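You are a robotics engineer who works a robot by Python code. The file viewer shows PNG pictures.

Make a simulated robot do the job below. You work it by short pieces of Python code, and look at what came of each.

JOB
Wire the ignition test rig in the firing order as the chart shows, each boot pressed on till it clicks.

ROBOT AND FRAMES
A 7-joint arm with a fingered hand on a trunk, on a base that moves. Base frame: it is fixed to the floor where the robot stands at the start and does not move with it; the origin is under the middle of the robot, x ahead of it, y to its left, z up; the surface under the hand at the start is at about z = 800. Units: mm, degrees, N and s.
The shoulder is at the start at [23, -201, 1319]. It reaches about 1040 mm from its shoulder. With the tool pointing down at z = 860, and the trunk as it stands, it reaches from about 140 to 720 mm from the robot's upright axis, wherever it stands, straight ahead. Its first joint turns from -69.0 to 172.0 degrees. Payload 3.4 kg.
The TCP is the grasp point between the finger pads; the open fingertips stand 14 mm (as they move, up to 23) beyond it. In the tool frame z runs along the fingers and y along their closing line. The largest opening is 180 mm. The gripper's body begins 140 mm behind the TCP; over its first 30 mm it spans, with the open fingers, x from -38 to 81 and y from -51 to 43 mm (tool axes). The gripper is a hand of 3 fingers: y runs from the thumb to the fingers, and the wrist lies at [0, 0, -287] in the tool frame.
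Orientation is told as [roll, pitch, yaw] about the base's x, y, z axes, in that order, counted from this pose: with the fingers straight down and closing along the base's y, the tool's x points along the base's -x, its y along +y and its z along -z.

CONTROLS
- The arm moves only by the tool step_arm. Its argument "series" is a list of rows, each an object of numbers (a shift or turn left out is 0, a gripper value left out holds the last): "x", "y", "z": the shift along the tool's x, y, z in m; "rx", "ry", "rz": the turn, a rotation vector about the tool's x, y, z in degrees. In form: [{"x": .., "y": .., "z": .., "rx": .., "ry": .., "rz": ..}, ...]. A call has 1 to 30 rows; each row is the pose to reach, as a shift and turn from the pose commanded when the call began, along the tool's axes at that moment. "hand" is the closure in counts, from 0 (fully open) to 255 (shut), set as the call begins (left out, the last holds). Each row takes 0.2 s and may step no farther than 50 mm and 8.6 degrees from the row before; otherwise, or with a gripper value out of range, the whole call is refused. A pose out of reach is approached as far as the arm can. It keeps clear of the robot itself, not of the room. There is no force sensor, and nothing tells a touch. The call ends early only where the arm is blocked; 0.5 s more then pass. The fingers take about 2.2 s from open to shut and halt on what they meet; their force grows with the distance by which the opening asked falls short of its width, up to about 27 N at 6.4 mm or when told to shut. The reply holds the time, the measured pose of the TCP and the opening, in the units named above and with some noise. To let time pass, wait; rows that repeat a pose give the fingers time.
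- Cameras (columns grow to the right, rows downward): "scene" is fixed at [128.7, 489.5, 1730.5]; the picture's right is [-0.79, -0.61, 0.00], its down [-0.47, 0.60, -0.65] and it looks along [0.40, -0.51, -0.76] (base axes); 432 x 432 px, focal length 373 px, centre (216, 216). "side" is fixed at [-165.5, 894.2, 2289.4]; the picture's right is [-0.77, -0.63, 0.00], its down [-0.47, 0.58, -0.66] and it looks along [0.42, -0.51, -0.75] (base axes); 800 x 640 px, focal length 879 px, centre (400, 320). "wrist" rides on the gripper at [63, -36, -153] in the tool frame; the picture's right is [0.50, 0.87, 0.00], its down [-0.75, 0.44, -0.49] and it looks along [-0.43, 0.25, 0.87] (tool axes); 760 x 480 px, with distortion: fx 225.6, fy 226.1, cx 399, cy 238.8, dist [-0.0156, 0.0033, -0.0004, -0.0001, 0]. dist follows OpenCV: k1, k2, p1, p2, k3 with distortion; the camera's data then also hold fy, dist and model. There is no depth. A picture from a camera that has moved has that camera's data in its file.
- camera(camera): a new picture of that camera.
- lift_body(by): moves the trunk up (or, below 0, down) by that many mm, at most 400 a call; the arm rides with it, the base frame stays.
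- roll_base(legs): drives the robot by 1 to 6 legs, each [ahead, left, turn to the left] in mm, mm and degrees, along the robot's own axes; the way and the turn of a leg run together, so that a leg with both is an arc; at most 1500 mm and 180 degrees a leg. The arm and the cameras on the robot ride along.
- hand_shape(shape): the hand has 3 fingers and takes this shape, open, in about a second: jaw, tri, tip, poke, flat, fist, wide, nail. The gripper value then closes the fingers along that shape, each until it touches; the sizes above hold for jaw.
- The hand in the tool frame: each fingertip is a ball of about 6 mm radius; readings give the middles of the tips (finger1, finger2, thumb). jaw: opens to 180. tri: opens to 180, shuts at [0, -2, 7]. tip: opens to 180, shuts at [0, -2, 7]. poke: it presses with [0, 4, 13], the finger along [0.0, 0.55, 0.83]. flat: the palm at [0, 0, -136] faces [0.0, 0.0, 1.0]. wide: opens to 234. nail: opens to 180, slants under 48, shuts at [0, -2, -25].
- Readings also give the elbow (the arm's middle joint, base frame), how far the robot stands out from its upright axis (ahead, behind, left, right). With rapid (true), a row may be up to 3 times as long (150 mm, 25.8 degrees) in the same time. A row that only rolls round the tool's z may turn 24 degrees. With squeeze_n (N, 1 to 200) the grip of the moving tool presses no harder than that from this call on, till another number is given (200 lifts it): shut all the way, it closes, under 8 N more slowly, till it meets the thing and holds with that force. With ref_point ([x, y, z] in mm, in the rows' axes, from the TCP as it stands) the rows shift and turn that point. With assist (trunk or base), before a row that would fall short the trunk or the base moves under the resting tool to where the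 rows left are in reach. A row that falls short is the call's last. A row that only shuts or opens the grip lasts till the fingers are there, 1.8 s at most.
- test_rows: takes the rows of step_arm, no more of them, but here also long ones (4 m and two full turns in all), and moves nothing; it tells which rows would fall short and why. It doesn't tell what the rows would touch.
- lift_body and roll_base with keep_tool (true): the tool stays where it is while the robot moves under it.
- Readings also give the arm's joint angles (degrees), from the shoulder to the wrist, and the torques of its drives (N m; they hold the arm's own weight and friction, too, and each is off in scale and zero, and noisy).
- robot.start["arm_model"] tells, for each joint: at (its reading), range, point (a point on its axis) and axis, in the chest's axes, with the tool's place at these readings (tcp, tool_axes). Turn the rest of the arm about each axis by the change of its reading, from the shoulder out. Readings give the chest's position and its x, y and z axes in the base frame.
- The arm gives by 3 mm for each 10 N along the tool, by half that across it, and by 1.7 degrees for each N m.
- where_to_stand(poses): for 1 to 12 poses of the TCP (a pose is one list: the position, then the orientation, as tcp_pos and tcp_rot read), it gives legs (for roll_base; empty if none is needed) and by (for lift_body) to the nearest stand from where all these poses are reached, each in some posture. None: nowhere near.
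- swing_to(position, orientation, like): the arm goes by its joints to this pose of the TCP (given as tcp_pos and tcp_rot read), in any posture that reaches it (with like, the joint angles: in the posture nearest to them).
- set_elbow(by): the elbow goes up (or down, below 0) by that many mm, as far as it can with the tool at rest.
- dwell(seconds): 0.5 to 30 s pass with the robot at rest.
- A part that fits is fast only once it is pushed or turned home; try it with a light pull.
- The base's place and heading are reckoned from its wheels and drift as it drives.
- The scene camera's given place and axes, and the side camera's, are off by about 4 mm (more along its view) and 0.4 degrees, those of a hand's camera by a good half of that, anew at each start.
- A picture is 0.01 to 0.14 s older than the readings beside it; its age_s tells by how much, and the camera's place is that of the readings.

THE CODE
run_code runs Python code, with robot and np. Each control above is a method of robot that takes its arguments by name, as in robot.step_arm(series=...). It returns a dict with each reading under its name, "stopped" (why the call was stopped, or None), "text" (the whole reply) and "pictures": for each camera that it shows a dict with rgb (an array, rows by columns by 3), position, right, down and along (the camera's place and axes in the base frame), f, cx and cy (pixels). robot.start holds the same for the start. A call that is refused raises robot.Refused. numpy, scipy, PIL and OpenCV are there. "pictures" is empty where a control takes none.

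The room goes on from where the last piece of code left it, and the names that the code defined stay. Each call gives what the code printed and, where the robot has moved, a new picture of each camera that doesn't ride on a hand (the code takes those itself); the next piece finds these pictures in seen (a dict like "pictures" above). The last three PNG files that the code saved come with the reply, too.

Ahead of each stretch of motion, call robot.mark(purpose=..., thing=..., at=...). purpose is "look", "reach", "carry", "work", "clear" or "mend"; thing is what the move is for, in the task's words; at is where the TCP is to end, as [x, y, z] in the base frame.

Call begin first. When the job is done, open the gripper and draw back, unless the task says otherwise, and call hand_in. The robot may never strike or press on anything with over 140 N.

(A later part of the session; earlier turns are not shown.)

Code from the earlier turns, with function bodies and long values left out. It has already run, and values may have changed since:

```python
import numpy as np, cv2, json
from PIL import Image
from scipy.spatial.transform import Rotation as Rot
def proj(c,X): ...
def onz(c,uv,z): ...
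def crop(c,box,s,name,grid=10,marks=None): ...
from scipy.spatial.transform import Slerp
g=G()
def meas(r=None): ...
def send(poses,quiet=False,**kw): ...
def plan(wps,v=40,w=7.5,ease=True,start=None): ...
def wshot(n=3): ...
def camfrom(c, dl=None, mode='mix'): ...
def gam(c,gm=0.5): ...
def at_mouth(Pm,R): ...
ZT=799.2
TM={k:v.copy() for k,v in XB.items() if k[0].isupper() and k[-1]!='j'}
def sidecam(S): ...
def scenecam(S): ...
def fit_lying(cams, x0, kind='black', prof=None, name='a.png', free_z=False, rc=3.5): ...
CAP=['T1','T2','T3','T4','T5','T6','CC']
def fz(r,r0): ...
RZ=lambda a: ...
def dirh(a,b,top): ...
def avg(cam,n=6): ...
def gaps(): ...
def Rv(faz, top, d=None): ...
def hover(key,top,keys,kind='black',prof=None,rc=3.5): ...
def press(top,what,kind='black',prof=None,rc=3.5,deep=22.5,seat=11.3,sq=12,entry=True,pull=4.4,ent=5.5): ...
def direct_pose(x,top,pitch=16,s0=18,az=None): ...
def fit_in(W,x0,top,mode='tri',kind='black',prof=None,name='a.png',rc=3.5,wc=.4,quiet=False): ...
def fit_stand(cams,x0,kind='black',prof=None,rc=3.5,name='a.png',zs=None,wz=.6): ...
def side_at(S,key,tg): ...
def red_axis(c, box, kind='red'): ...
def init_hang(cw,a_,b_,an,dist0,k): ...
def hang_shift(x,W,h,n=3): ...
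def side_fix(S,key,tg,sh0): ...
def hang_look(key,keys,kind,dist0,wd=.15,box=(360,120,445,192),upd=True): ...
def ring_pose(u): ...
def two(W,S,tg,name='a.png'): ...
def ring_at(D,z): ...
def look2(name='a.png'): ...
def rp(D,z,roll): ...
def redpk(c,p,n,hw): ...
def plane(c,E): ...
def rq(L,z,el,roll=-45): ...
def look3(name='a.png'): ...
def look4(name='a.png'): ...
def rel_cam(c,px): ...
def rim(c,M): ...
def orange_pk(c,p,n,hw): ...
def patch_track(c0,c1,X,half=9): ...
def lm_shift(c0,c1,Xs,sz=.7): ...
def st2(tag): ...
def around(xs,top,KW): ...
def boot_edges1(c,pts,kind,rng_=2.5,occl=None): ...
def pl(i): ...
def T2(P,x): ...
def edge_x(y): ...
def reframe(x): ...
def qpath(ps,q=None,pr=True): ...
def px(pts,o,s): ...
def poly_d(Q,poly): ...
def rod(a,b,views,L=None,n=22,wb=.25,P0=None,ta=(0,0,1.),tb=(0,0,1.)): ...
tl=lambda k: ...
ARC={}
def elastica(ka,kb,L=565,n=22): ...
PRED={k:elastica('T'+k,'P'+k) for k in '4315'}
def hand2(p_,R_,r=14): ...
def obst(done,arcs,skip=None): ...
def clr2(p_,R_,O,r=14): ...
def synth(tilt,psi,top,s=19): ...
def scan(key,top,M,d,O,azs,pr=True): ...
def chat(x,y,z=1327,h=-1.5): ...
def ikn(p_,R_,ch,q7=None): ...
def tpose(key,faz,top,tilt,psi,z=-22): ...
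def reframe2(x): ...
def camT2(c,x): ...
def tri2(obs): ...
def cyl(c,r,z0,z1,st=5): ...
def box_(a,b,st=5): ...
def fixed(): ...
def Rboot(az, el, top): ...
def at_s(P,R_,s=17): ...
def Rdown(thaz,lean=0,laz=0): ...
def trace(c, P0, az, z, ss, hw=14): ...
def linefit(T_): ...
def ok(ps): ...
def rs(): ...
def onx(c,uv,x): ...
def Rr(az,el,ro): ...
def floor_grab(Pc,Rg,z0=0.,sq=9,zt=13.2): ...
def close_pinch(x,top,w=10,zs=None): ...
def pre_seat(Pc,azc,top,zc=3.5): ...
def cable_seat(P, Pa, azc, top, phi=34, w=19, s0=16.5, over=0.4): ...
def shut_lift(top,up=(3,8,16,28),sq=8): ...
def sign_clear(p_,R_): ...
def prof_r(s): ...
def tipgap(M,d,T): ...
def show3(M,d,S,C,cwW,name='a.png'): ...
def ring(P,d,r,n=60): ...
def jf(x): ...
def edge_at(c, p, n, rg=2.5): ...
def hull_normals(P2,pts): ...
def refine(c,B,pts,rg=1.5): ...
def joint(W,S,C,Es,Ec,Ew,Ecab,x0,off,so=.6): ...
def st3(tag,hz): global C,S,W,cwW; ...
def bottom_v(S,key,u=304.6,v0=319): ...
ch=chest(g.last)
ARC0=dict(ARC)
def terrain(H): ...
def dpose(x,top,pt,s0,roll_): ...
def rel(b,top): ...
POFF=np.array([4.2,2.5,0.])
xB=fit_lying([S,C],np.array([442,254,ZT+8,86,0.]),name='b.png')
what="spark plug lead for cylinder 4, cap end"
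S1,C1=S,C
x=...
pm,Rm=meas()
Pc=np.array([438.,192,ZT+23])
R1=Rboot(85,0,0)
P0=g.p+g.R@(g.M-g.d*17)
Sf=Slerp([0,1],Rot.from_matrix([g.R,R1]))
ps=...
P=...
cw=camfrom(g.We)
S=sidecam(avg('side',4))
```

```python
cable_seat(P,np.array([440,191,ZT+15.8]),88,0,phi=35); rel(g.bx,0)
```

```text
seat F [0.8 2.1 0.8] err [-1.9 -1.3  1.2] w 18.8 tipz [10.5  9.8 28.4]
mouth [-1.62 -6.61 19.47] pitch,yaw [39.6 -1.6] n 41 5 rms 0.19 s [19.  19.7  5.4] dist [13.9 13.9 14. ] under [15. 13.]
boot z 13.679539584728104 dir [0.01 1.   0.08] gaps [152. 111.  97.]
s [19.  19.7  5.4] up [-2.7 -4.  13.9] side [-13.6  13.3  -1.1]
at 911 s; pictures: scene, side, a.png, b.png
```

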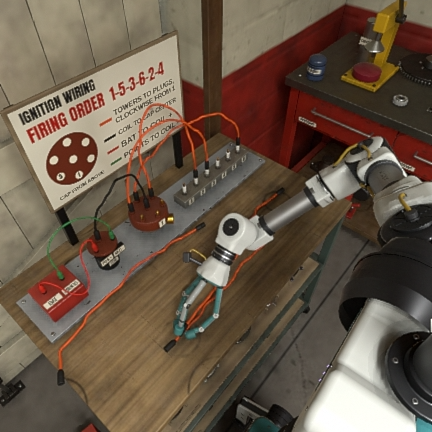

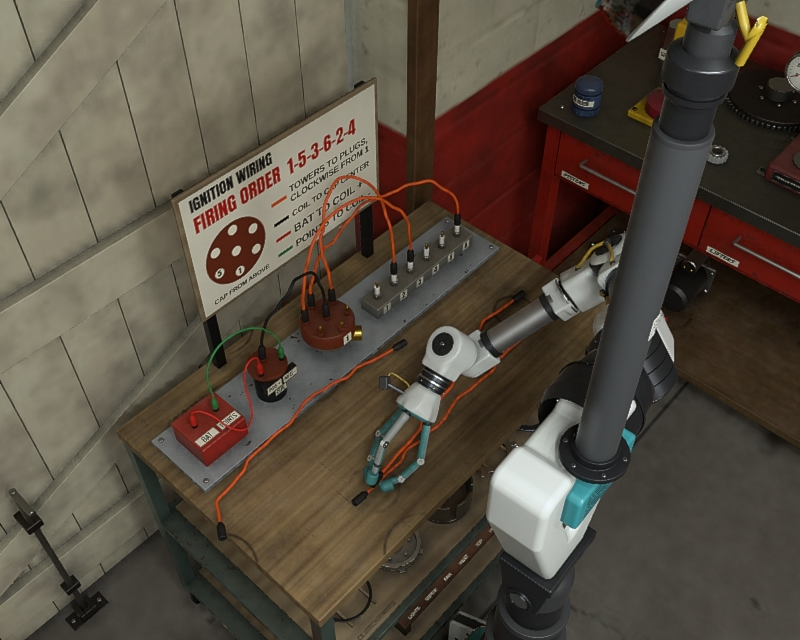

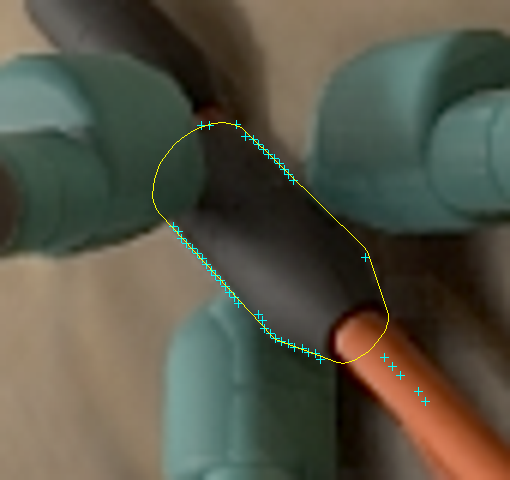

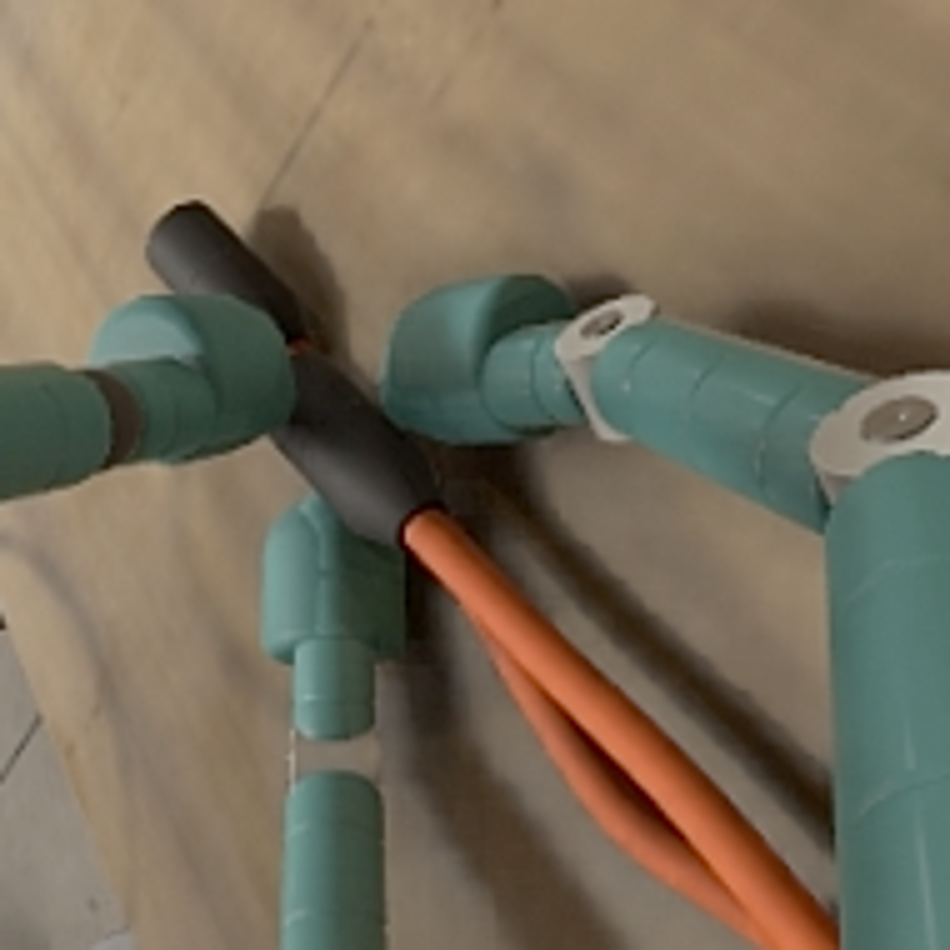

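```python
r0=g.last; send([(g.p+[0,-.5,-1.3],g.R),(g.p+[0,-.8,-2.3],g.R)],quiet=True); print(fz(g.last,r0).round(1),(meas()[0]-g.p).round(1))
print(shut_lift(0)); rel(g.bx,0); crop(gam(wshot(2),.7),(330,130,520,320),5,'b.png',grid=0); print(meas()[1]@g.d)
```

```text
[0.4 0.1 1.4] [-1.9 -1.2  1. ]
shut w 16.3
mouth [-1.48 -5.31 18.22] pitch,yaw [17.6 -2.9] n 42 5 rms 0.16 s [15.7 14.9  9. ] dist [11.9 11.6 11.7] under [45. 34.]
w 16.9 [[8.9, 6.0, 5.9], [-9.2, 6.8, 6.0], [0.2, -13.7, 6.2]] gaps [101. 139. 120.]
True
s [15.7 14.9  9. ] up [-6.9 -8.  11.7] side [-9.7  8.4 -1. ]
[-0.01538182  0.9537361  -0.3002513 ]
at 917 s; pictures: scene, side, a.png, b.png
```

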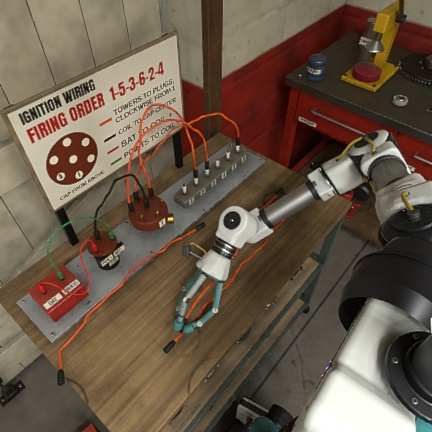

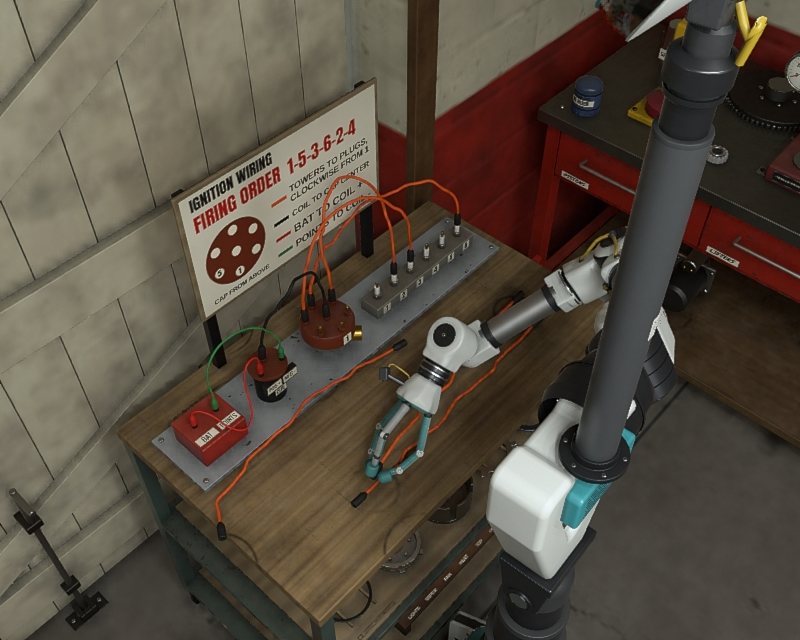

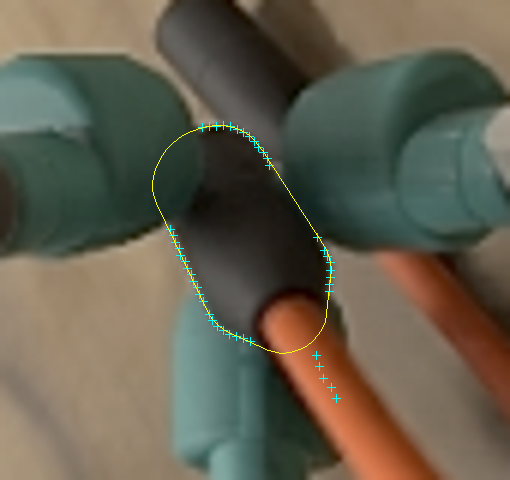

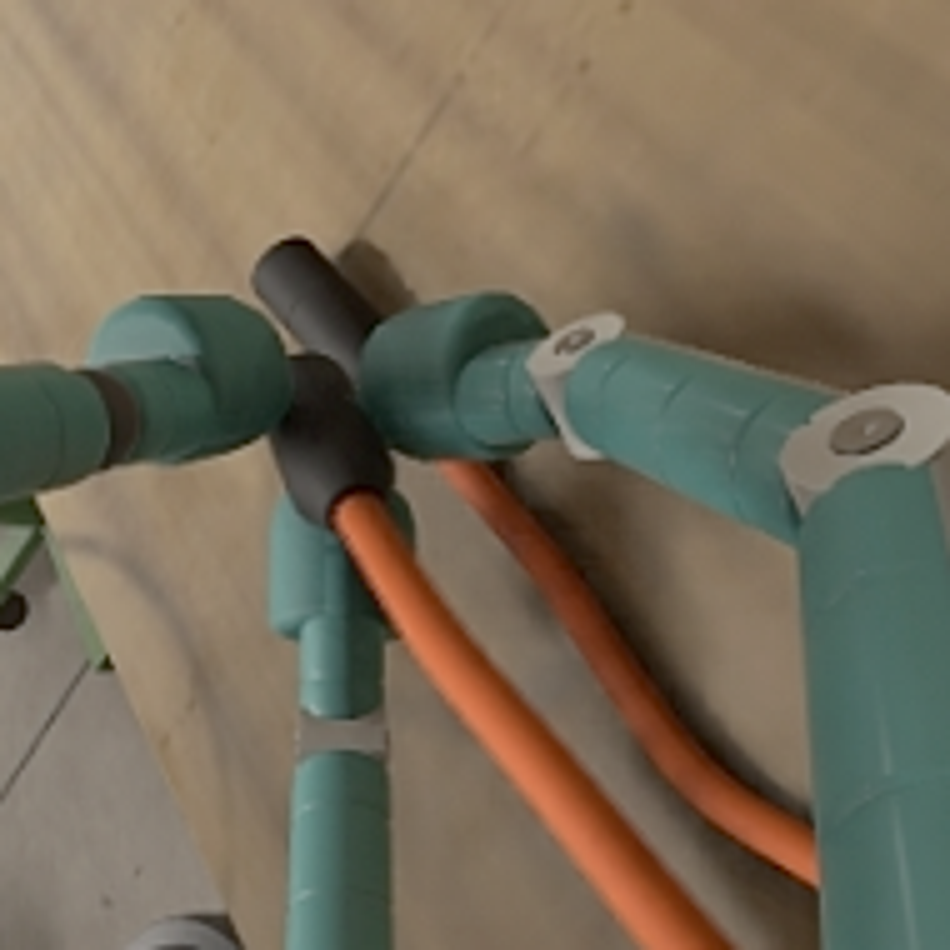

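```python
Fs=[(303.3,310),(302.5,295),(304,275),(307,260),(311,247),(317,233),(325,220),(335,211),(347,202.5),(360,197.5),(373,197),(382,199),(392,205),(400,209.5),(406,217),(409,230),(410,249)]
Fc=[(128.5,202.5),(127,190),(127.3,178),(129,165),(132,152),(136,143),(142,134),(150,127),(160,121.5),(170,119.3),(180,120.5),(186,123),(193,129),(199,132.5),(204,140),(206,150),(206.5,160)]
PF=rod(tl('T3'),tl('P3')-POFF,[(S1,Fs),(C1,Fc,.4)],L=565,P0=PRED['3']); print(PF.round().tolist())
As=[(331,289),(328.5,275),(324,262),(321,248),(320,238),(322.5,225),(323.5,210),(327,196),(332,185),(338,178),(347,176),(358,178),(368,184),(376,191),(382,203),(387,217),(391,232),(393,248),(393.3,262)]
Ac=[(150,187.5),(147,178),(142.5,167),(139.3,157),(138.3,148),(140,136),(140.3,124),(143,114),(148,106.5),(156,103.5),(165,105),(174,110.5),(181,118),(186,129),(191,142),(193.5,155),(194.7,169)]
PA=rod(tl('T2'),tl('P2')-POFF,[(S1,As),(C1,Ac,.4)],L=565,P0=ARC0['A']); print(PA.round().tolist())
ARC['F']=PF; ARC['A']=PA
O=obst(g.done,ARC,'T4')
for faz in range(120,271,15):
    R_=Rv(faz,0); p_=at_mouth(TM['T4']+[0,0,-11],R_)[0]; print(faz,ikn(p_,R_,ch),clr2(p_,R_,O)[:4])
```

```text
len 575.0 cost 31.4
[[757.0, 9.0, 943.0], [759.0, 7.0, 969.0], [761.0, 3.0, 994.0], [762.0, -6.0, 1019.0], [763.0, -16.0, 1043.0], [763.0, -29.0, 1066.0], [763.0, -43.0, 1088.0], [761.0, -61.0, 1107.0], [758.0, -82.0, 1123.0], [752.0, -105.0, 1132.0], [746.0, -130.0, 1136.0], [741.0, -156.0, 1134.0], [735.0, -180.0, 1126.0], [729.0, -201.0, 1113.0], [724.0, -221.0, 1097.0], [721.0, -239.0, 1078.0], [717.0, -254.0, 1057.0], [711.0, -271.0, 1038.0], [706.0, -283.0, 1015.0], [703.0, -290.0, 990.0], [701.0, -292.0, 964.0], [700.0, -293.0, 938.0], [699.0, -293.0, 912.0]]
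len 571.0 cost 31.5
[[748.0, -68.0, 943.0], [749.0, -69.0, 969.0], [754.0, -68.0, 995.0], [760.0, -67.0, 1020.0], [765.0, -68.0, 1046.0], [770.0, -73.0, 1071.0], [771.0, -84.0, 1095.0], [776.0, -95.0, 1118.0], [780.0, -109.0, 1140.0], [783.0, -128.0, 1157.0], [782.0, -151.0, 1168.0], [774.0, -175.0, 1164.0], [764.0, -194.0, 1151.0], [753.0, -210.0, 1134.0], [743.0, -223.0, 1114.0], [735.0, -231.0, 1090.0], [729.0, -234.0, 1065.0], [723.0, -237.0, 1040.0], [717.0, -239.0, 1015.0], [712.0, -240.0, 990.0], [709.0, -239.0, 964.0], [706.0, -238.0, 938.0], [706.0, -237.0, 912.0]]
120 ([83, 43, -90, 75, -112, 81, -88], np.float64(0.0)) [(0.6, 'T2', '1', 937), (1.8, 'aK', 'p', 1077), (2.9, 'T1', 't', 916), (3.5, 'aA', '1', 950)]
135 ([83, 46, -90, 79, -111, 76, -103], np.float64(0.0)) [(1.1, 'aK', '1', 1009), (6.1, 'T2', '1', 937), (7.4, 'CC', '1', 937), (7.9, 'T1', 't', 916)]
150 ([82, 49, -90, 80, -108, 71, -119], np.float64(0.0)) [(-8.2, 'aK', '1', 1002), (1.5, 'CC', '1', 937), (12.8, 'T2', '1', 937), (15.3, 'T1', 't', 916)]
165 ([82, 52, -90, 80, -104, 67, -137], np.float64(0.0)) [(-3.0, 'aK', '1', 962), (-1.2, 'CC', '1', 937), (19.0, 'T2', '1', 934), (22.2, 'T1', 't', 916)]
180 ([81, 53, -90, 79, -98, 64, -157], np.float64(0.0)) [(1.0, 'CC', '1', 937), (4.1, 'aK', '1', 950), (20.0, 'T2', '2', 931), (25.3, 'T1', '1', 916)]
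195 ([81, 54, -90, 76, -92, 63, -177], np.float64(0.0)) [(6.7, 'CC', '1', 937), (10.8, 'aK', '1', 942), (14.1, 'T2', '2', 931), (19.0, 'aA', '2', 942)]
210 ([80, 53, -90, 71, -85, 64, 162], np.float64(0.0)) [(7.0, 'T2', '2', 937), (11.6, 'aA', '2', 942), (13.4, 'CC', '1', 937), (16.5, 'T1', '1', 916)]
225 ([80, 51, -90, 66, -79, 67, 142], np.float64(0.0)) [(0.8, 'T2', '2', 937), (4.4, 'aA', '2', 946), (14.8, 'T1', '1', 916), (19.6, 'CC', '1', 934)]
240 ([80, 49, -90, 59, -75, 71, 123], np.float64(0.0)) [(-3.9, 'aA', '2', 958), (-3.0, 'T2', '2', 937), (15.4, 'T1', '1', 916), (19.7, 'CC', '2', 931)]
255 ([80, 45, -90, 52, -73, 77, 105], np.float64(0.0)) [(-11.2, 'aA', '2', 986), (-0.9, 'T2', '2', 937), (1.9, 'aF', 'p', 1134), (13.8, 'CC', '2', 934)]
270 ([80, 40, -90, 44, -73, 83, 87], np.float64(0.0)) [(-15.4, 'aF', 'p', 1135), (-6.3, 'aA', '2', 1009), (5.6, 'T2', '2', 937), (6.6, 'CC', '2', 937)]
at 917 s; pictures: none, as the robot has not moved
```

```python
Ra=g.R.copy(); Rb=Rv(186,0); R90=Rv(100,0); m0=g.p+g.R@g.M; print(m0.round())
S1_=Slerp([0,1],Rot.from_matrix([Ra,Rv(91,0)]))
def Rc_(u,v): return RZ(95*v)@S1_(u).as_matrix()
wps=[at_mouth(m_,Rc_(u,v)) for m_,u,v in (([452,190,875],.3,0),([500,130,925],.7,.15),([570,45,955],.95,.55),([645,-35,962],1,.92),(TM['T4']+[1,1,30],1,1))]
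ps=plan(wps,22,5); print(len(ps),[clr2(*a,O)[0][:2] for a in ps]); qpath(ps)
if ok(ps):
    k=int(len(ps)*.62); send(ps[:k]); g.rest=ps[k:]
    W=wshot(2); fit_in(W,g.bx,0,'tri',name='a.png'); print(gaps()); Image.fromarray(gam(W,.85)['rgb']).save('b.png')
```

```text
[441. 204. 838.]
32 [(195.4, 'T1'), (204.8, 'T1'), (201.8, 'aK'), (195.7, 'aK'), (191.1, 'aK'), (186.5, 'aK'), (181.9, 'aK'), (177.6, 'aK'), (173.7, 'aK'), (170.6, 'aK'), (168.5, 'aK'), (161.3, 'aK'), (152.3, 'aK'), (144.0, 'aK'), (136.2, 'aK'), (129.0, 'aK'), (122.4, 'aK'), (116.3, 'aK'), (110.7, 'aK'), (105.5, 'aK'), (100.4, 'aK'), (95.9, 'aK'), (92.4, 'aK'), (87.1, 'T1'), (78.2, 'T1'), (70.3, 'T1'), (62.7, 'T1'), (56.3, 'T1'), (40.0, 'aK'), (21.3, 'aK'), (11.3, 'aK'), (7.0, 'aK')]
[[  56   62 -100  104  -48   32  -95    0]
 [  86   56 -112  112  -82   44  -49    0]
 [  99   45 -113  108  -87   65  -46    0]
 [ 104   43 -115  106  -91   70  -65    0]
 [ 107   46 -117  106  -98   69  -89    0]
 [ 106   54 -117   99  -94   62 -128    0]
 [ 100   52 -114   80  -84   57 -163    0]] [  99   52 -113   79  -83   57 -164    0]
t 924.5 pos [556.7  57.2 974. ] err [-2.1 -1.4  2.7] rot [-0.  -0.1  0.1] w 15.9 stop None
  q [109.0, 44.0, -118.7, 107.7, -94.5, 69.8, -77.4] tau [22.74, -4.58, 9.03, 1.0, 0.83, -0.1, 0.07] elbow [338.5, -206.3, 1381.0] tips [[7.9, 5.0, 6.2], [-10.0, 7.8, 7.3], [0.0, -13.9, 7.0]] chest [63.8, 253.4, 1302.0]
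mouth [ 3.56 -4.15 -9.23] pitch,yaw [ -6.7 -19.9] n 16 3 rms 0.18 s [-13.9 -21.4 -15.3] dist [12.1 12.  11.7] under [ 34. -53.]
[ 87. 155. 118.]
at 924 s; pictures: scene, side, a.png, b.png
```

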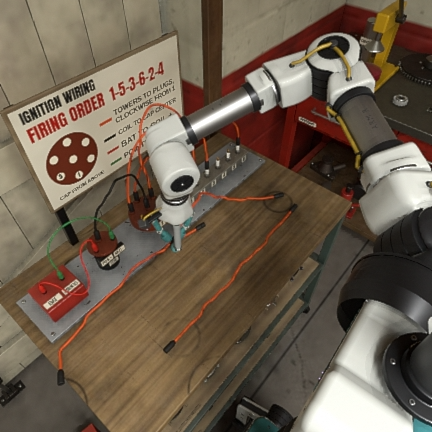

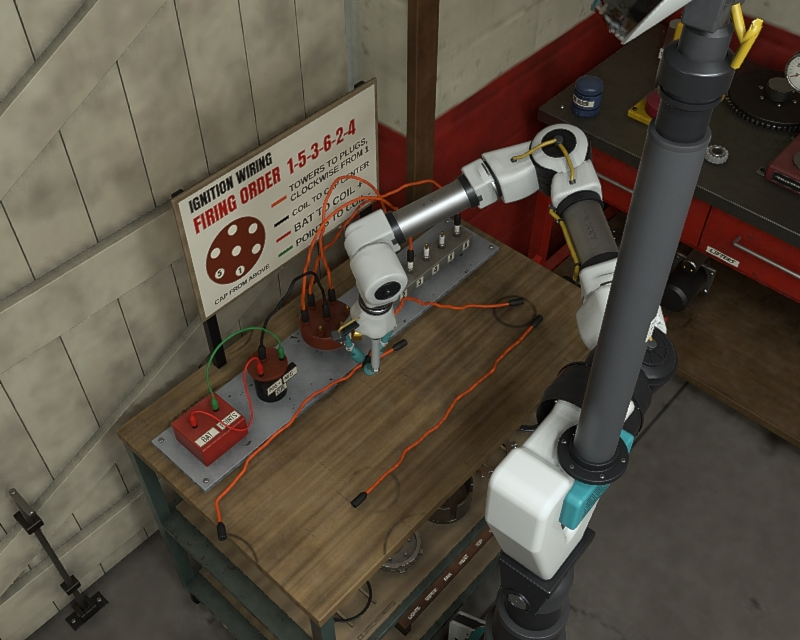

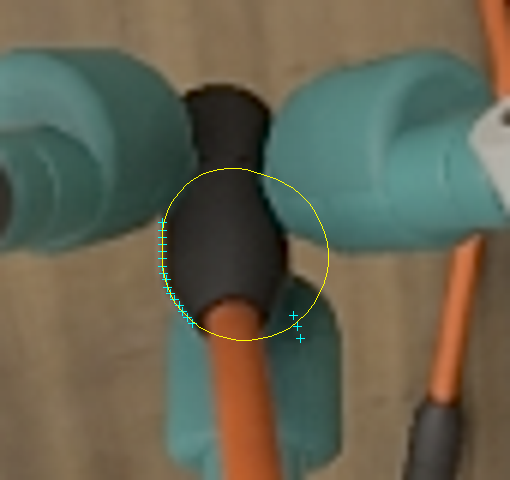

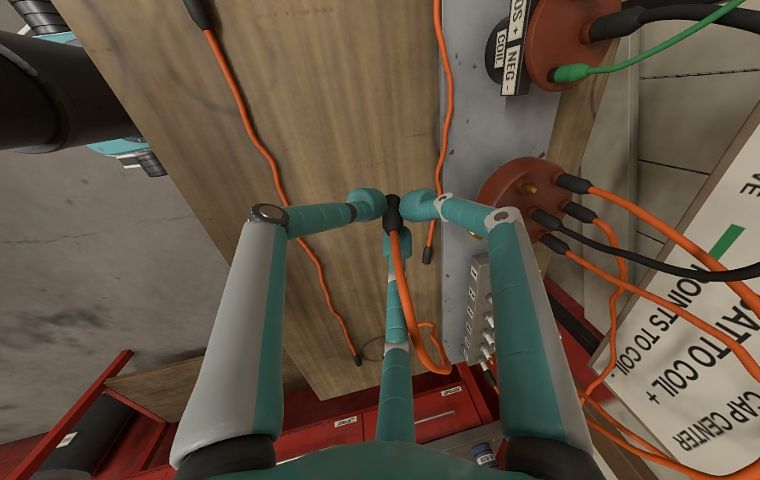

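```python
def multifit(W,top,s0s=(14,19),pts=(10,20,30),yws=(-20,0,20),name='a.png'):
    tp=np.array(g.last['fingertips']); best=[]
    for s0 in s0s:
        for pt in pts:
            for yw in yws:
                d=dirh(pt,yw,top); x0=np.r_[tp.mean(0)+d*s0,pt,yw]
                try: fit_in(W,x0,top,'tri',name=None,quiet=True)
                except Exception as e: continue
                if g.s.min()>-3 and g.s.max()<42: best.append((g.ne*np.exp(-(g.rms/.3)**2),g.bx.copy()))
    best.sort(key=lambda a:-a[0]); print([(round(a),b.round(1).tolist()) for a,b in best[:3]])
    return fit_in(W,best[0][1],top,'tri',name=name)
multifit(W,0); print(gaps(),meas()[1]@g.d); rel(g.bx,0)
```

```text
[(26, [2.8, -6.6, 25.4, 12.9, 15.0]), (25, [2.8, -6.6, 25.4, 12.9, 15.0]), (25, [2.8, -6.6, 25.3, 13.0, 15.1])]
mouth [ 2.83 -6.57 25.35] pitch,yaw [12.9 15.1] n 42 6 rms 0.22 s [19.2 23.4 16.4] dist [12.6 12.2 11.3] under [-15.  76.]
[ 91. 153. 116.] [ 0.19528849  0.25742761 -0.94635798]
s [19.2 23.4 16.4] up [-7.6 -9.5 11.1] side [-10.    7.6  -2.2]
at 924 s; pictures: a.png
```

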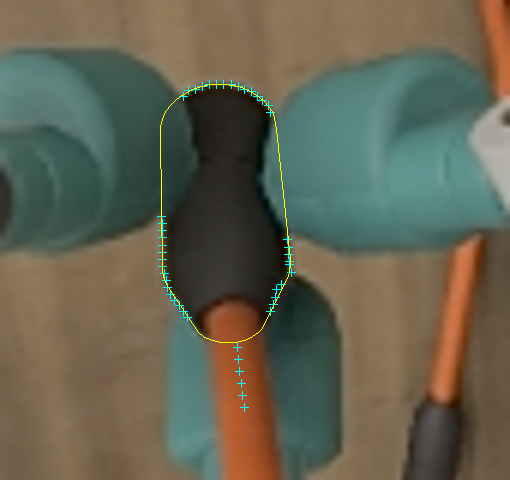

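```python
print(np.degrees(np.arctan2(*(g.R@[0,-1.,0])[[1,0]])))
for faz in range(105,241,10):
    R_=Rv(faz,0); p_=at_mouth(TM['T4']+[0,0,-11],R_)[0]; print(faz,round(np.degrees(np.arctan2(-R_[1,2],-R_[0,2]))),ikn(p_,R_,ch)[0][-3:],clr2(p_,R_,O)[:4])
S=sidecam(avg('side',4)); crop(gam(S,.8),(290,200,560,400),5,'c.png',grid=10)
```

```text
136.9008673996486
105 53 [-105, 98, -93] [(-16.0, 'aF', 'p', 1070), (-9.4, 'T2', '1', 937), (-9.1, 'aA', '1', 946), (-8.7, 'aK', 'p', 1060)]
115 63 [-107, 97, -98] [(-14.4, 'aK', 'p', 1063), (-9.1, 'T2', '1', 937), (-8.8, 'aF', '1', 1060), (-6.6, 'aA', '1', 942)]
125 73 [-108, 95, -104] [(-15.8, 'aK', 'p', 1063), (-4.8, 'aF', '1', 1046), (-4.5, 'T2', '1', 937), (-0.3, 'aA', '1', 942)]
135 83 [-110, 94, -111] [(-12.2, 'aK', 'p', 1063), (-1.2, 'aF', '1', 1031), (1.2, 'T2', '1', 937), (5.8, 'aA', '1', 942)]
145 93 [-111, 92, -117] [(-10.3, 'aK', '1', 1049), (1.1, 'CC', '1', 937), (1.9, 'aF', '1', 1012), (7.2, 'T2', '1', 937)]
155 103 [-113, 89, -124] [(-5.3, 'aK', '1', 1049), (-5.2, 'CC', '1', 937), (4.0, 'aF', '1', 994), (12.5, 'T2', '1', 934)]
165 113 [-113, 87, -132] [(-10.3, 'aK', '1', 946), (-9.7, 'CC', '1', 937), (11.1, 'aF', '1', 990), (17.3, 'T2', '1', 934)]
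175 123 [-114, 84, -140] [(-8.7, 'CC', '1', 937), (-5.9, 'aK', '1', 942), (19.9, 'T2', '2', 937), (22.2, 'aF', '1', 986)]
185 133 [-114, 81, -149] [(-3.8, 'CC', '1', 937), (0.5, 'aK', '1', 942), (16.8, 'T2', '2', 937), (20.6, 'aA', '2', 946)]
195 143 [-113, 77, -158] [(2.0, 'CC', '1', 937), (6.7, 'aK', '1', 942), (14.1, 'T2', '2', 937), (16.9, 'aA', '2', 950)]
205 153 [-112, 74, -169] [(8.0, 'CC', '1', 937), (11.8, 'T2', '2', 937), (12.8, 'aK', '1', 942), (13.6, 'aA', '2', 950)]
215 163 [-109, 70, 180] [(10.0, 'T2', '2', 937), (10.5, 'aA', '2', 966), (12.3, 'T1', '1', 916), (13.1, 'CC', '1', 934)]
225 173 [-106, 67, 168] [(7.6, 'aA', '2', 966), (8.9, 'T2', '2', 937), (10.5, 'T1', '1', 916), (18.0, 'CC', '1', 934)]
235 -177 [-103, 64, 155] [(6.7, 'aA', '2', 966), (8.8, 'T2', '2', 937), (10.5, 'T1', '1', 916), (19.6, 'CC', '2', 937)]
at 924 s; pictures: c.png
```

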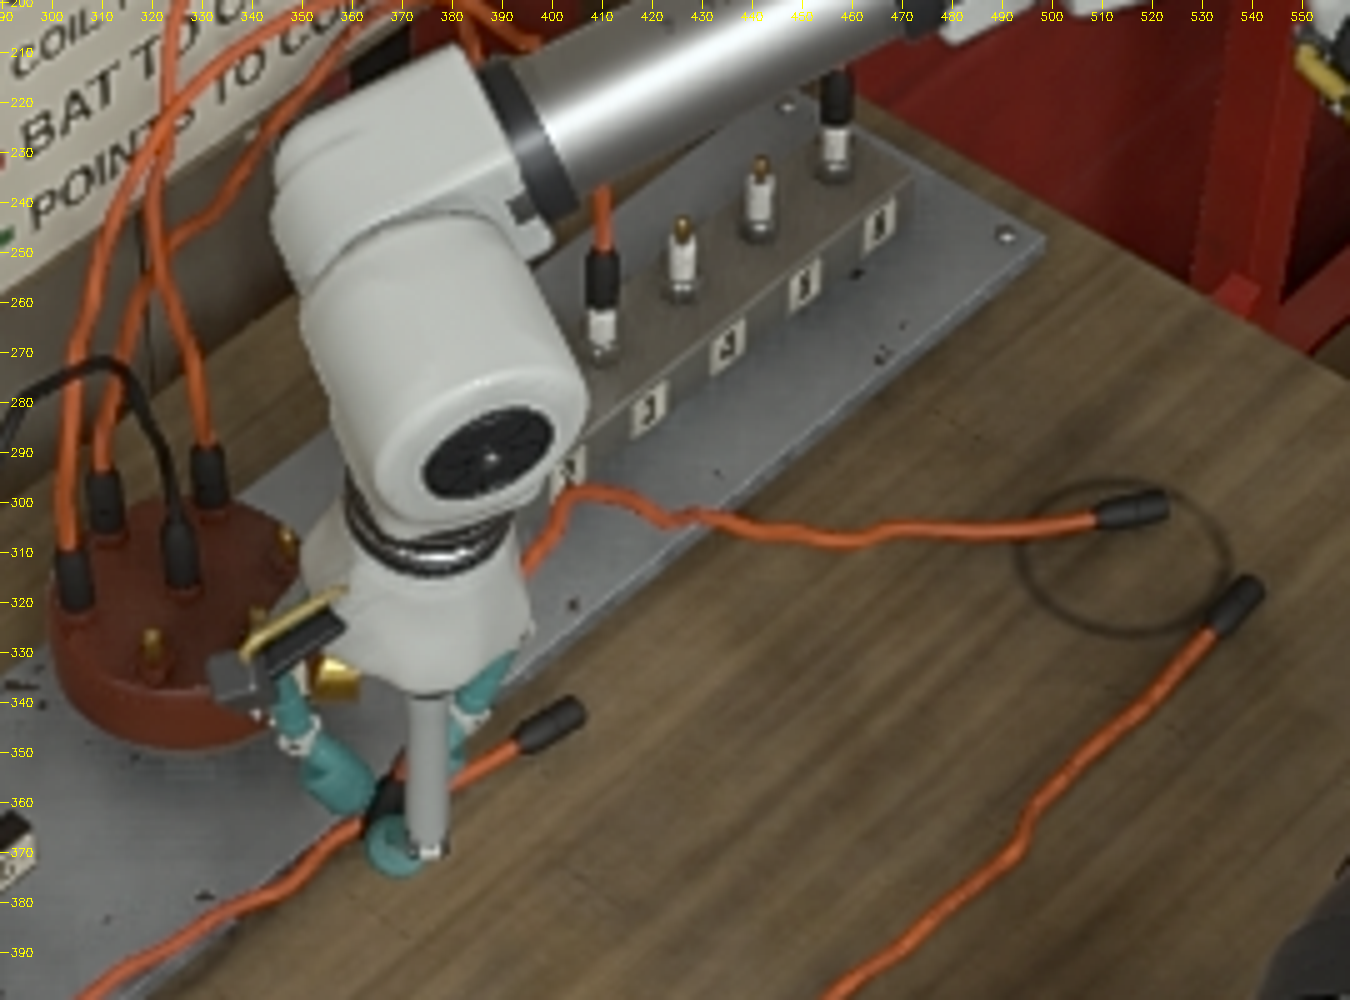

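```python
Rb=Rv(180,0); Sf=Slerp([0,1],Rot.from_matrix([g.R,Rb])); m0=g.p+g.R@g.M; print(m0.round())
wps=[at_mouth(m_,Sf(u).as_matrix()) for m_,u in (([595,15,955],.5),([640,-40,955],1))]
ps=plan(wps,18,4.5); print(len(ps),[clr2(*a,O)[0][:2] for a in ps])
if ok(ps):
    send(ps); W=wshot(2); multifit(W,0,(19,25),(5,15),(10,25)); print(gaps(),meas()[1]@g.d); rel(g.bx,0); Image.fromarray(gam(W,.85)['rgb']).save('b.png')
```

```text
[561.  63. 945.]
12 [(107.8, 'aK'), (102.3, 'aK'), (97.0, 'aK'), (92.0, 'aK'), (87.6, 'aK'), (83.8, 'aK'), (80.5, 'aK'), (75.8, 'T1'), (67.7, 'T1'), (60.8, 'T1'), (57.6, 'T1'), (56.4, 'T1')]
t 927.3 pos [638.6 -37.7 981.5] err [-2.4 -1.7  0.5] rot [-0.  -0.1  0. ] w 16.0 stop None
  q [110.2, 41.7, -122.3, 92.9, -96.9, 73.2, -130.4] tau [25.3, -4.63, 9.18, 0.13, 0.59, -0.19, 0.05] elbow [347.4, -196.1, 1389.2] tips [[7.9, 5.0, 6.2], [-9.2, 6.8, 7.3], [0.2, -13.3, 5.9]] chest [64.1, 253.0, 1301.6]
[(27, [2.4, -6.3, 24.6, 13.3, 11.7]), (26, [2.4, -6.3, 24.6, 13.3, 11.7]), (26, [2.4, -6.3, 24.6, 13.2, 11.7])]
mouth [ 2.39 -6.28 24.61] pitch,yaw [13.3 11.7] n 37 6 rms 0.17 s [19.  21.8 16.7] dist [11.7 11.4 11.2] under [-5. 89.]
[ 95. 146. 119.] [-0.00805209 -0.05957282 -0.99819149]
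s [19.  21.8 16.7] up [-7.2 -8.4 11.1] side [-9.2  7.7 -1.7]
at 928 s; pictures: scene, side, a.png, b.png
```

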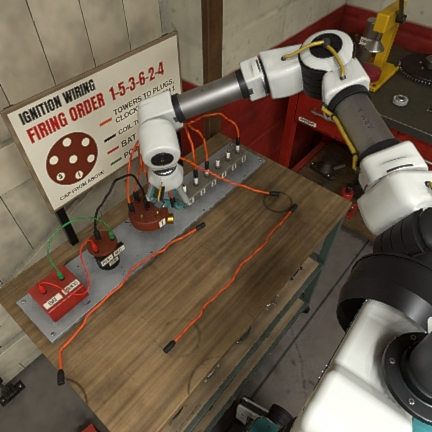

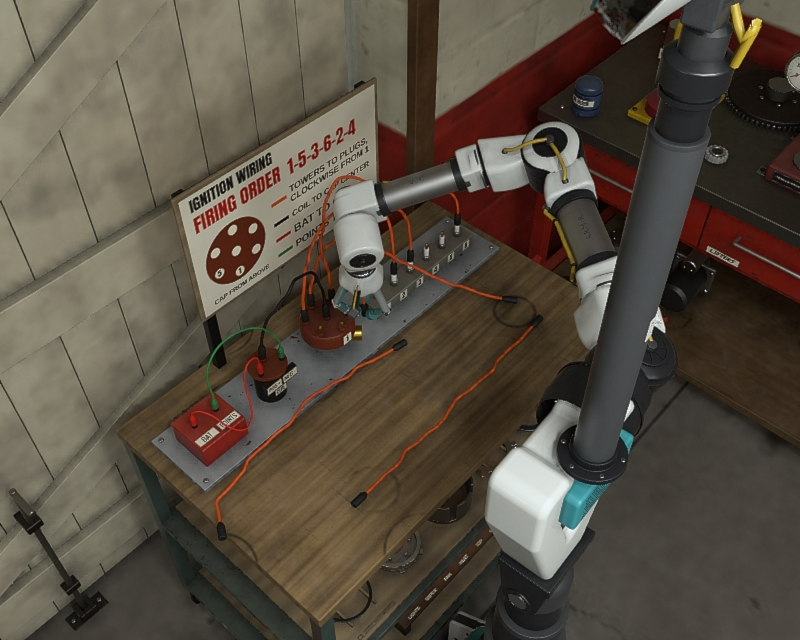

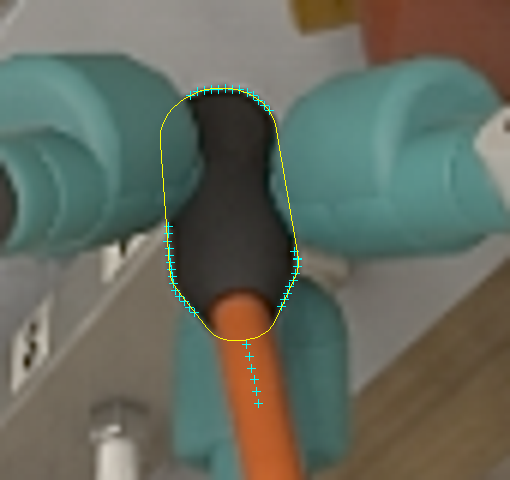

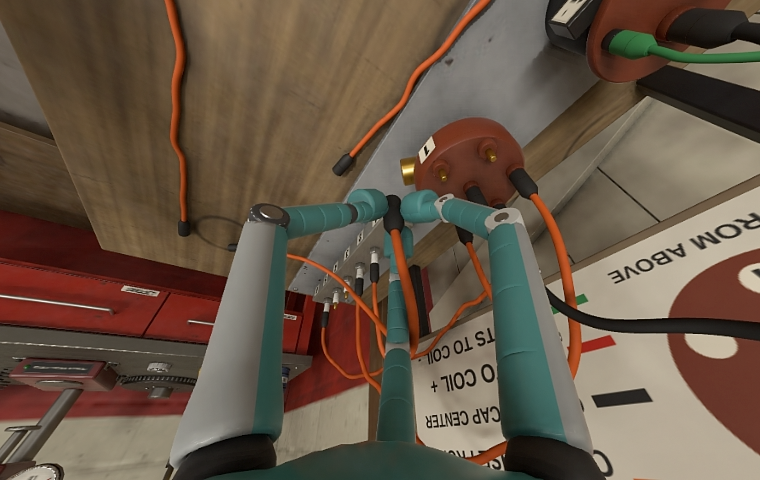

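```python
Rb=Rv(198,0); Sf=Slerp([0,1],Rot.from_matrix([g.R,Rb]))
wps=[at_mouth(m_,Sf(u).as_matrix()) for m_,u in (([678,-60,953],.75),(TM['T4']+[1,1,28],1))]
ps=plan(wps,16,4.5); print(len(ps),[clr2(*a,O)[0][:2] for a in ps])
if ok(ps+[at_mouth(TM['T4']+[0,0,-22],Rb)]):
    send(ps); print(hover('T4',0,CAP)); Image.fromarray(gam(g.W,.85)['rgb']).save('b.png')
```

```text
7 [(54.7, 'T1'), (50.6, 'aK'), (41.3, 'aK'), (31.4, 'aK'), (19.5, 'aK'), (12.3, 'aK'), (9.0, 'aK')]
t 932.7 pos [702.3 -60.5 972.9] err [-1.2  0.   0.8] rot [ 0.1 -0.3 -0.2] w 16.0 stop None
  q [105.2, 44.6, -119.1, 81.7, -93.0, 63.5, -161.3] tau [25.85, -5.04, 9.51, 0.1, 0.7, -0.33, 0.11] elbow [338.4, -212.0, 1359.6] tips [[7.5, 5.6, 6.5], [-9.6, 6.5, 5.9], [0.2, -13.3, 5.9]] chest [63.3, 250.8, 1304.0]
mouth [ 2.56 -7.54 26.03] pitch,yaw [15.7 10. ] n 34 6 rms 0.16 s [21.2 25.  18. ] dist [11.4 11.3 11. ] under [ 8. 77.]
own shift [-0.44 -0.07  0.  ]
  T1 [3.46 0.52] 1.0 -0.06;  T4 [2.78 0.59] 0.9 -0.08;  T5 [3.99 0.41] 0.85 -0.2;
off [1.52 1.97 1.71] mouth-target [-1.48 -1.24 24.99] axis [-0.028 -0.036 -0.999] gaps [ 95. 140. 126.] w 16.0
True
at 933 s; pictures: scene, side, h.png, b.png
```

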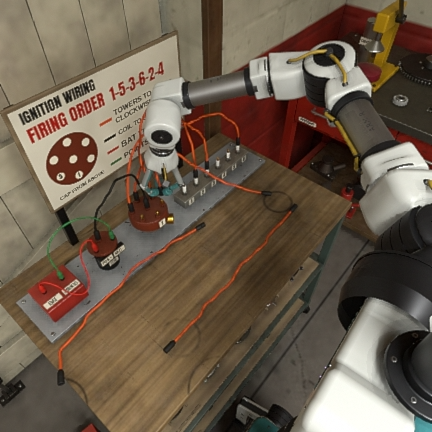

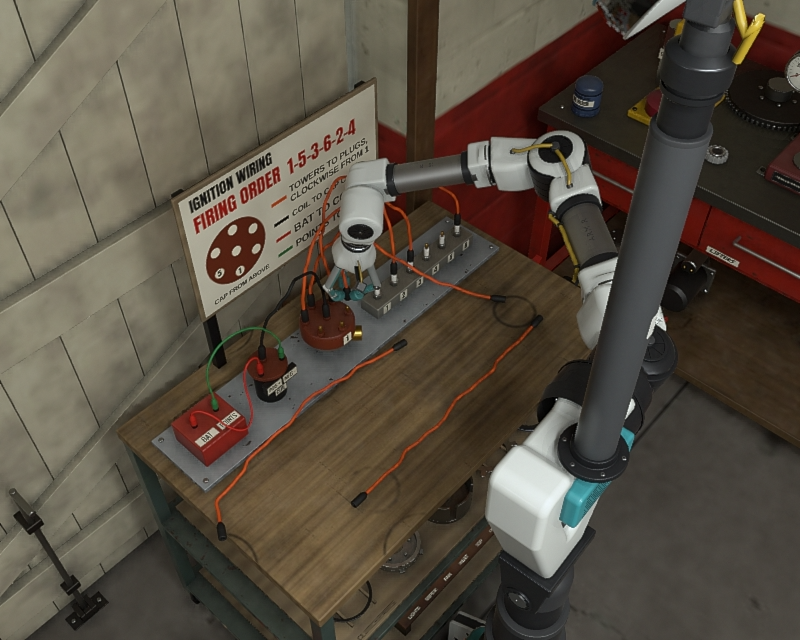

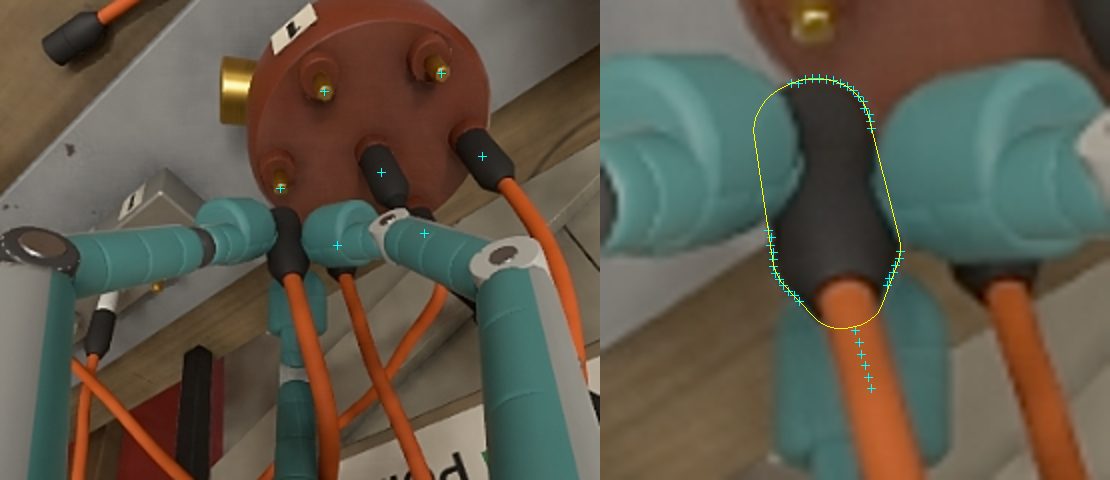

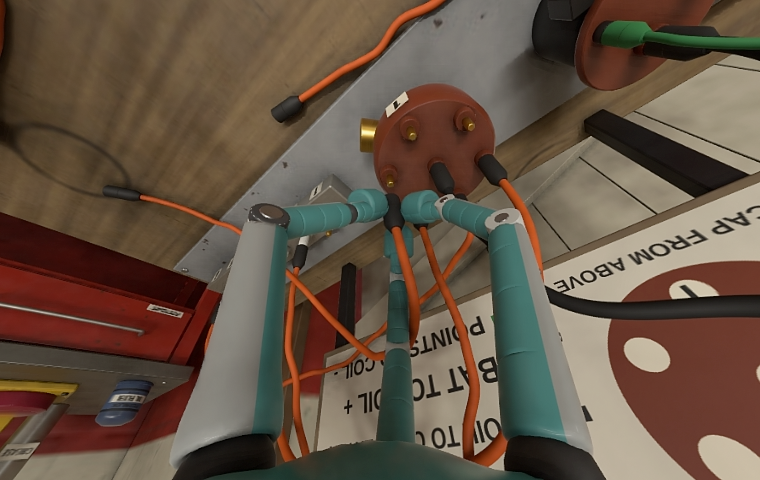

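```python
print(press(0,what))
```

```text
in err [-2.6 -0.2  3.9] F [ 0.5 -0.6  4.2] mouth [-1.3 -0.1 -1.7] M [ 2.4 -6.7 26. ] [14. 10.] w 15.6 rms 0.17 28
home err [-1.1  0.3  9.9] F [-1.6 -1.3 13.6] mouth [ -0.3   0.3 -10.9] M [ 2.2 -6.7 24.1] [17. 10.] w 15.8 rms 0.15 31
pull err [-0.8 -1.3 -3. ] F [ 1.1  1.8 -8.9] mouth [ -0.5  -0.6 -11.9] M [ 3.4 -7.5 26.7] [16. 11.] w 14.7 rms 0.17 31
True
at 939 s; pictures: scene, side, a.png
```

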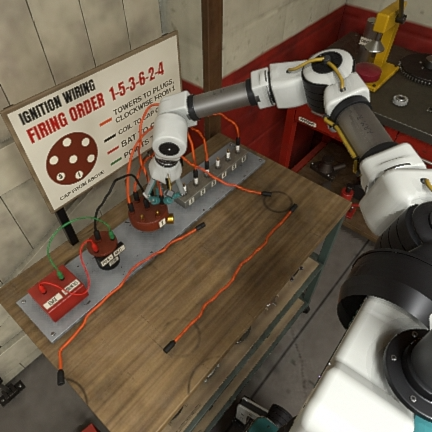

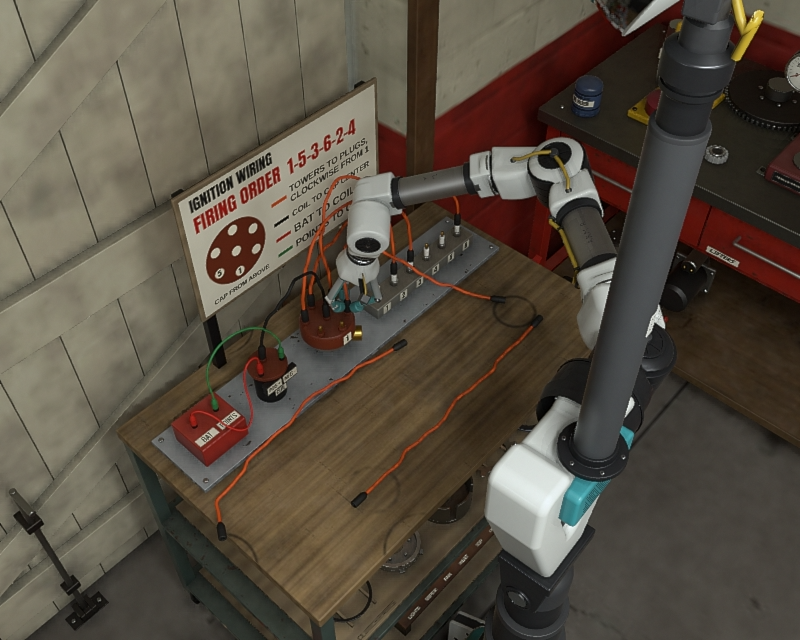

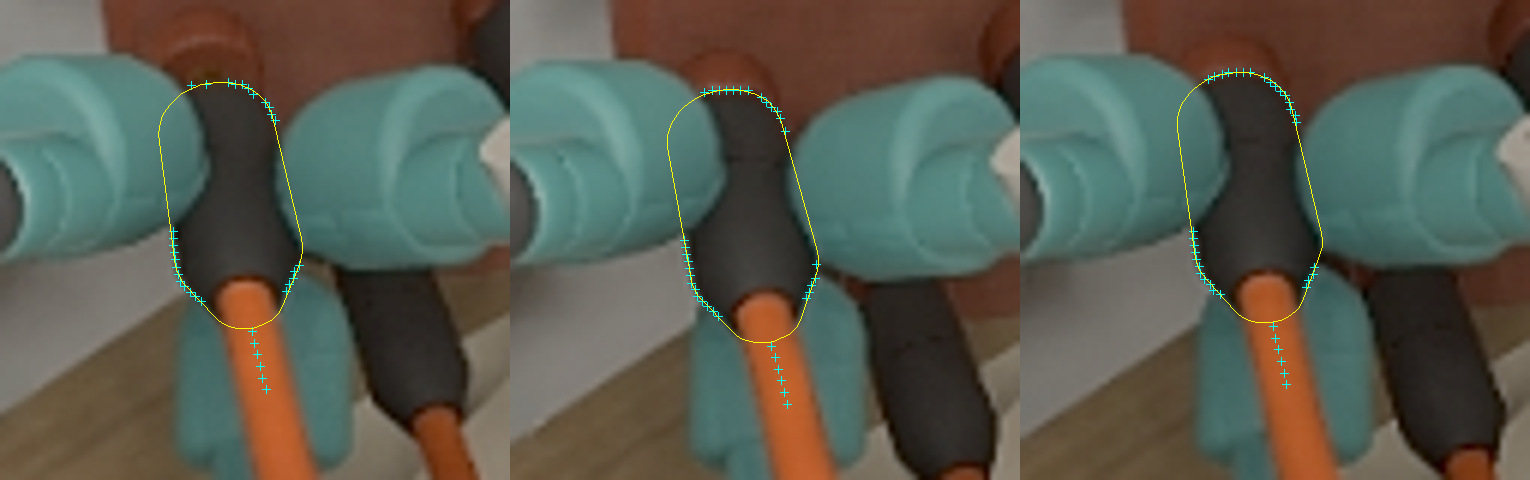

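```python
g.done=list(g.done)+['T4']
S=sidecam(avg('side',8)); C=scenecam(avg('scene',8)); m=onz(S,[505,299.5],ZT+7); print(m)
xs=fit_stand([S,C],np.r_[m,-135,-25.],name='a.png'); crop(gam(S,.8),(340,200,540,340),6,'c.png',grid=10)
W=wshot(3); cw=camfrom(W); print(proj(cw,xs[:3]))
for top in(0,1):
    p_,R_=direct_pose(xs,top,30); print(top,ikn(p_,R_,ch))
```

```text
[ 486.16707384 -374.30055637  806.2       ]
mouth [ 486.9 -372.6  807. ] az,el [-141.1  -12.3] tail [ 513.8 -350.9  814.5] [27, 19]
[ 58.24151497 212.3906945 ]
0 ([68, 37, -90, 26, -123, 99, 131], np.float64(0.0))
1 ([68, 37, -90, 26, -123, 99, 11], np.float64(0.0))
at 939 s; pictures: a.png, c.png
```

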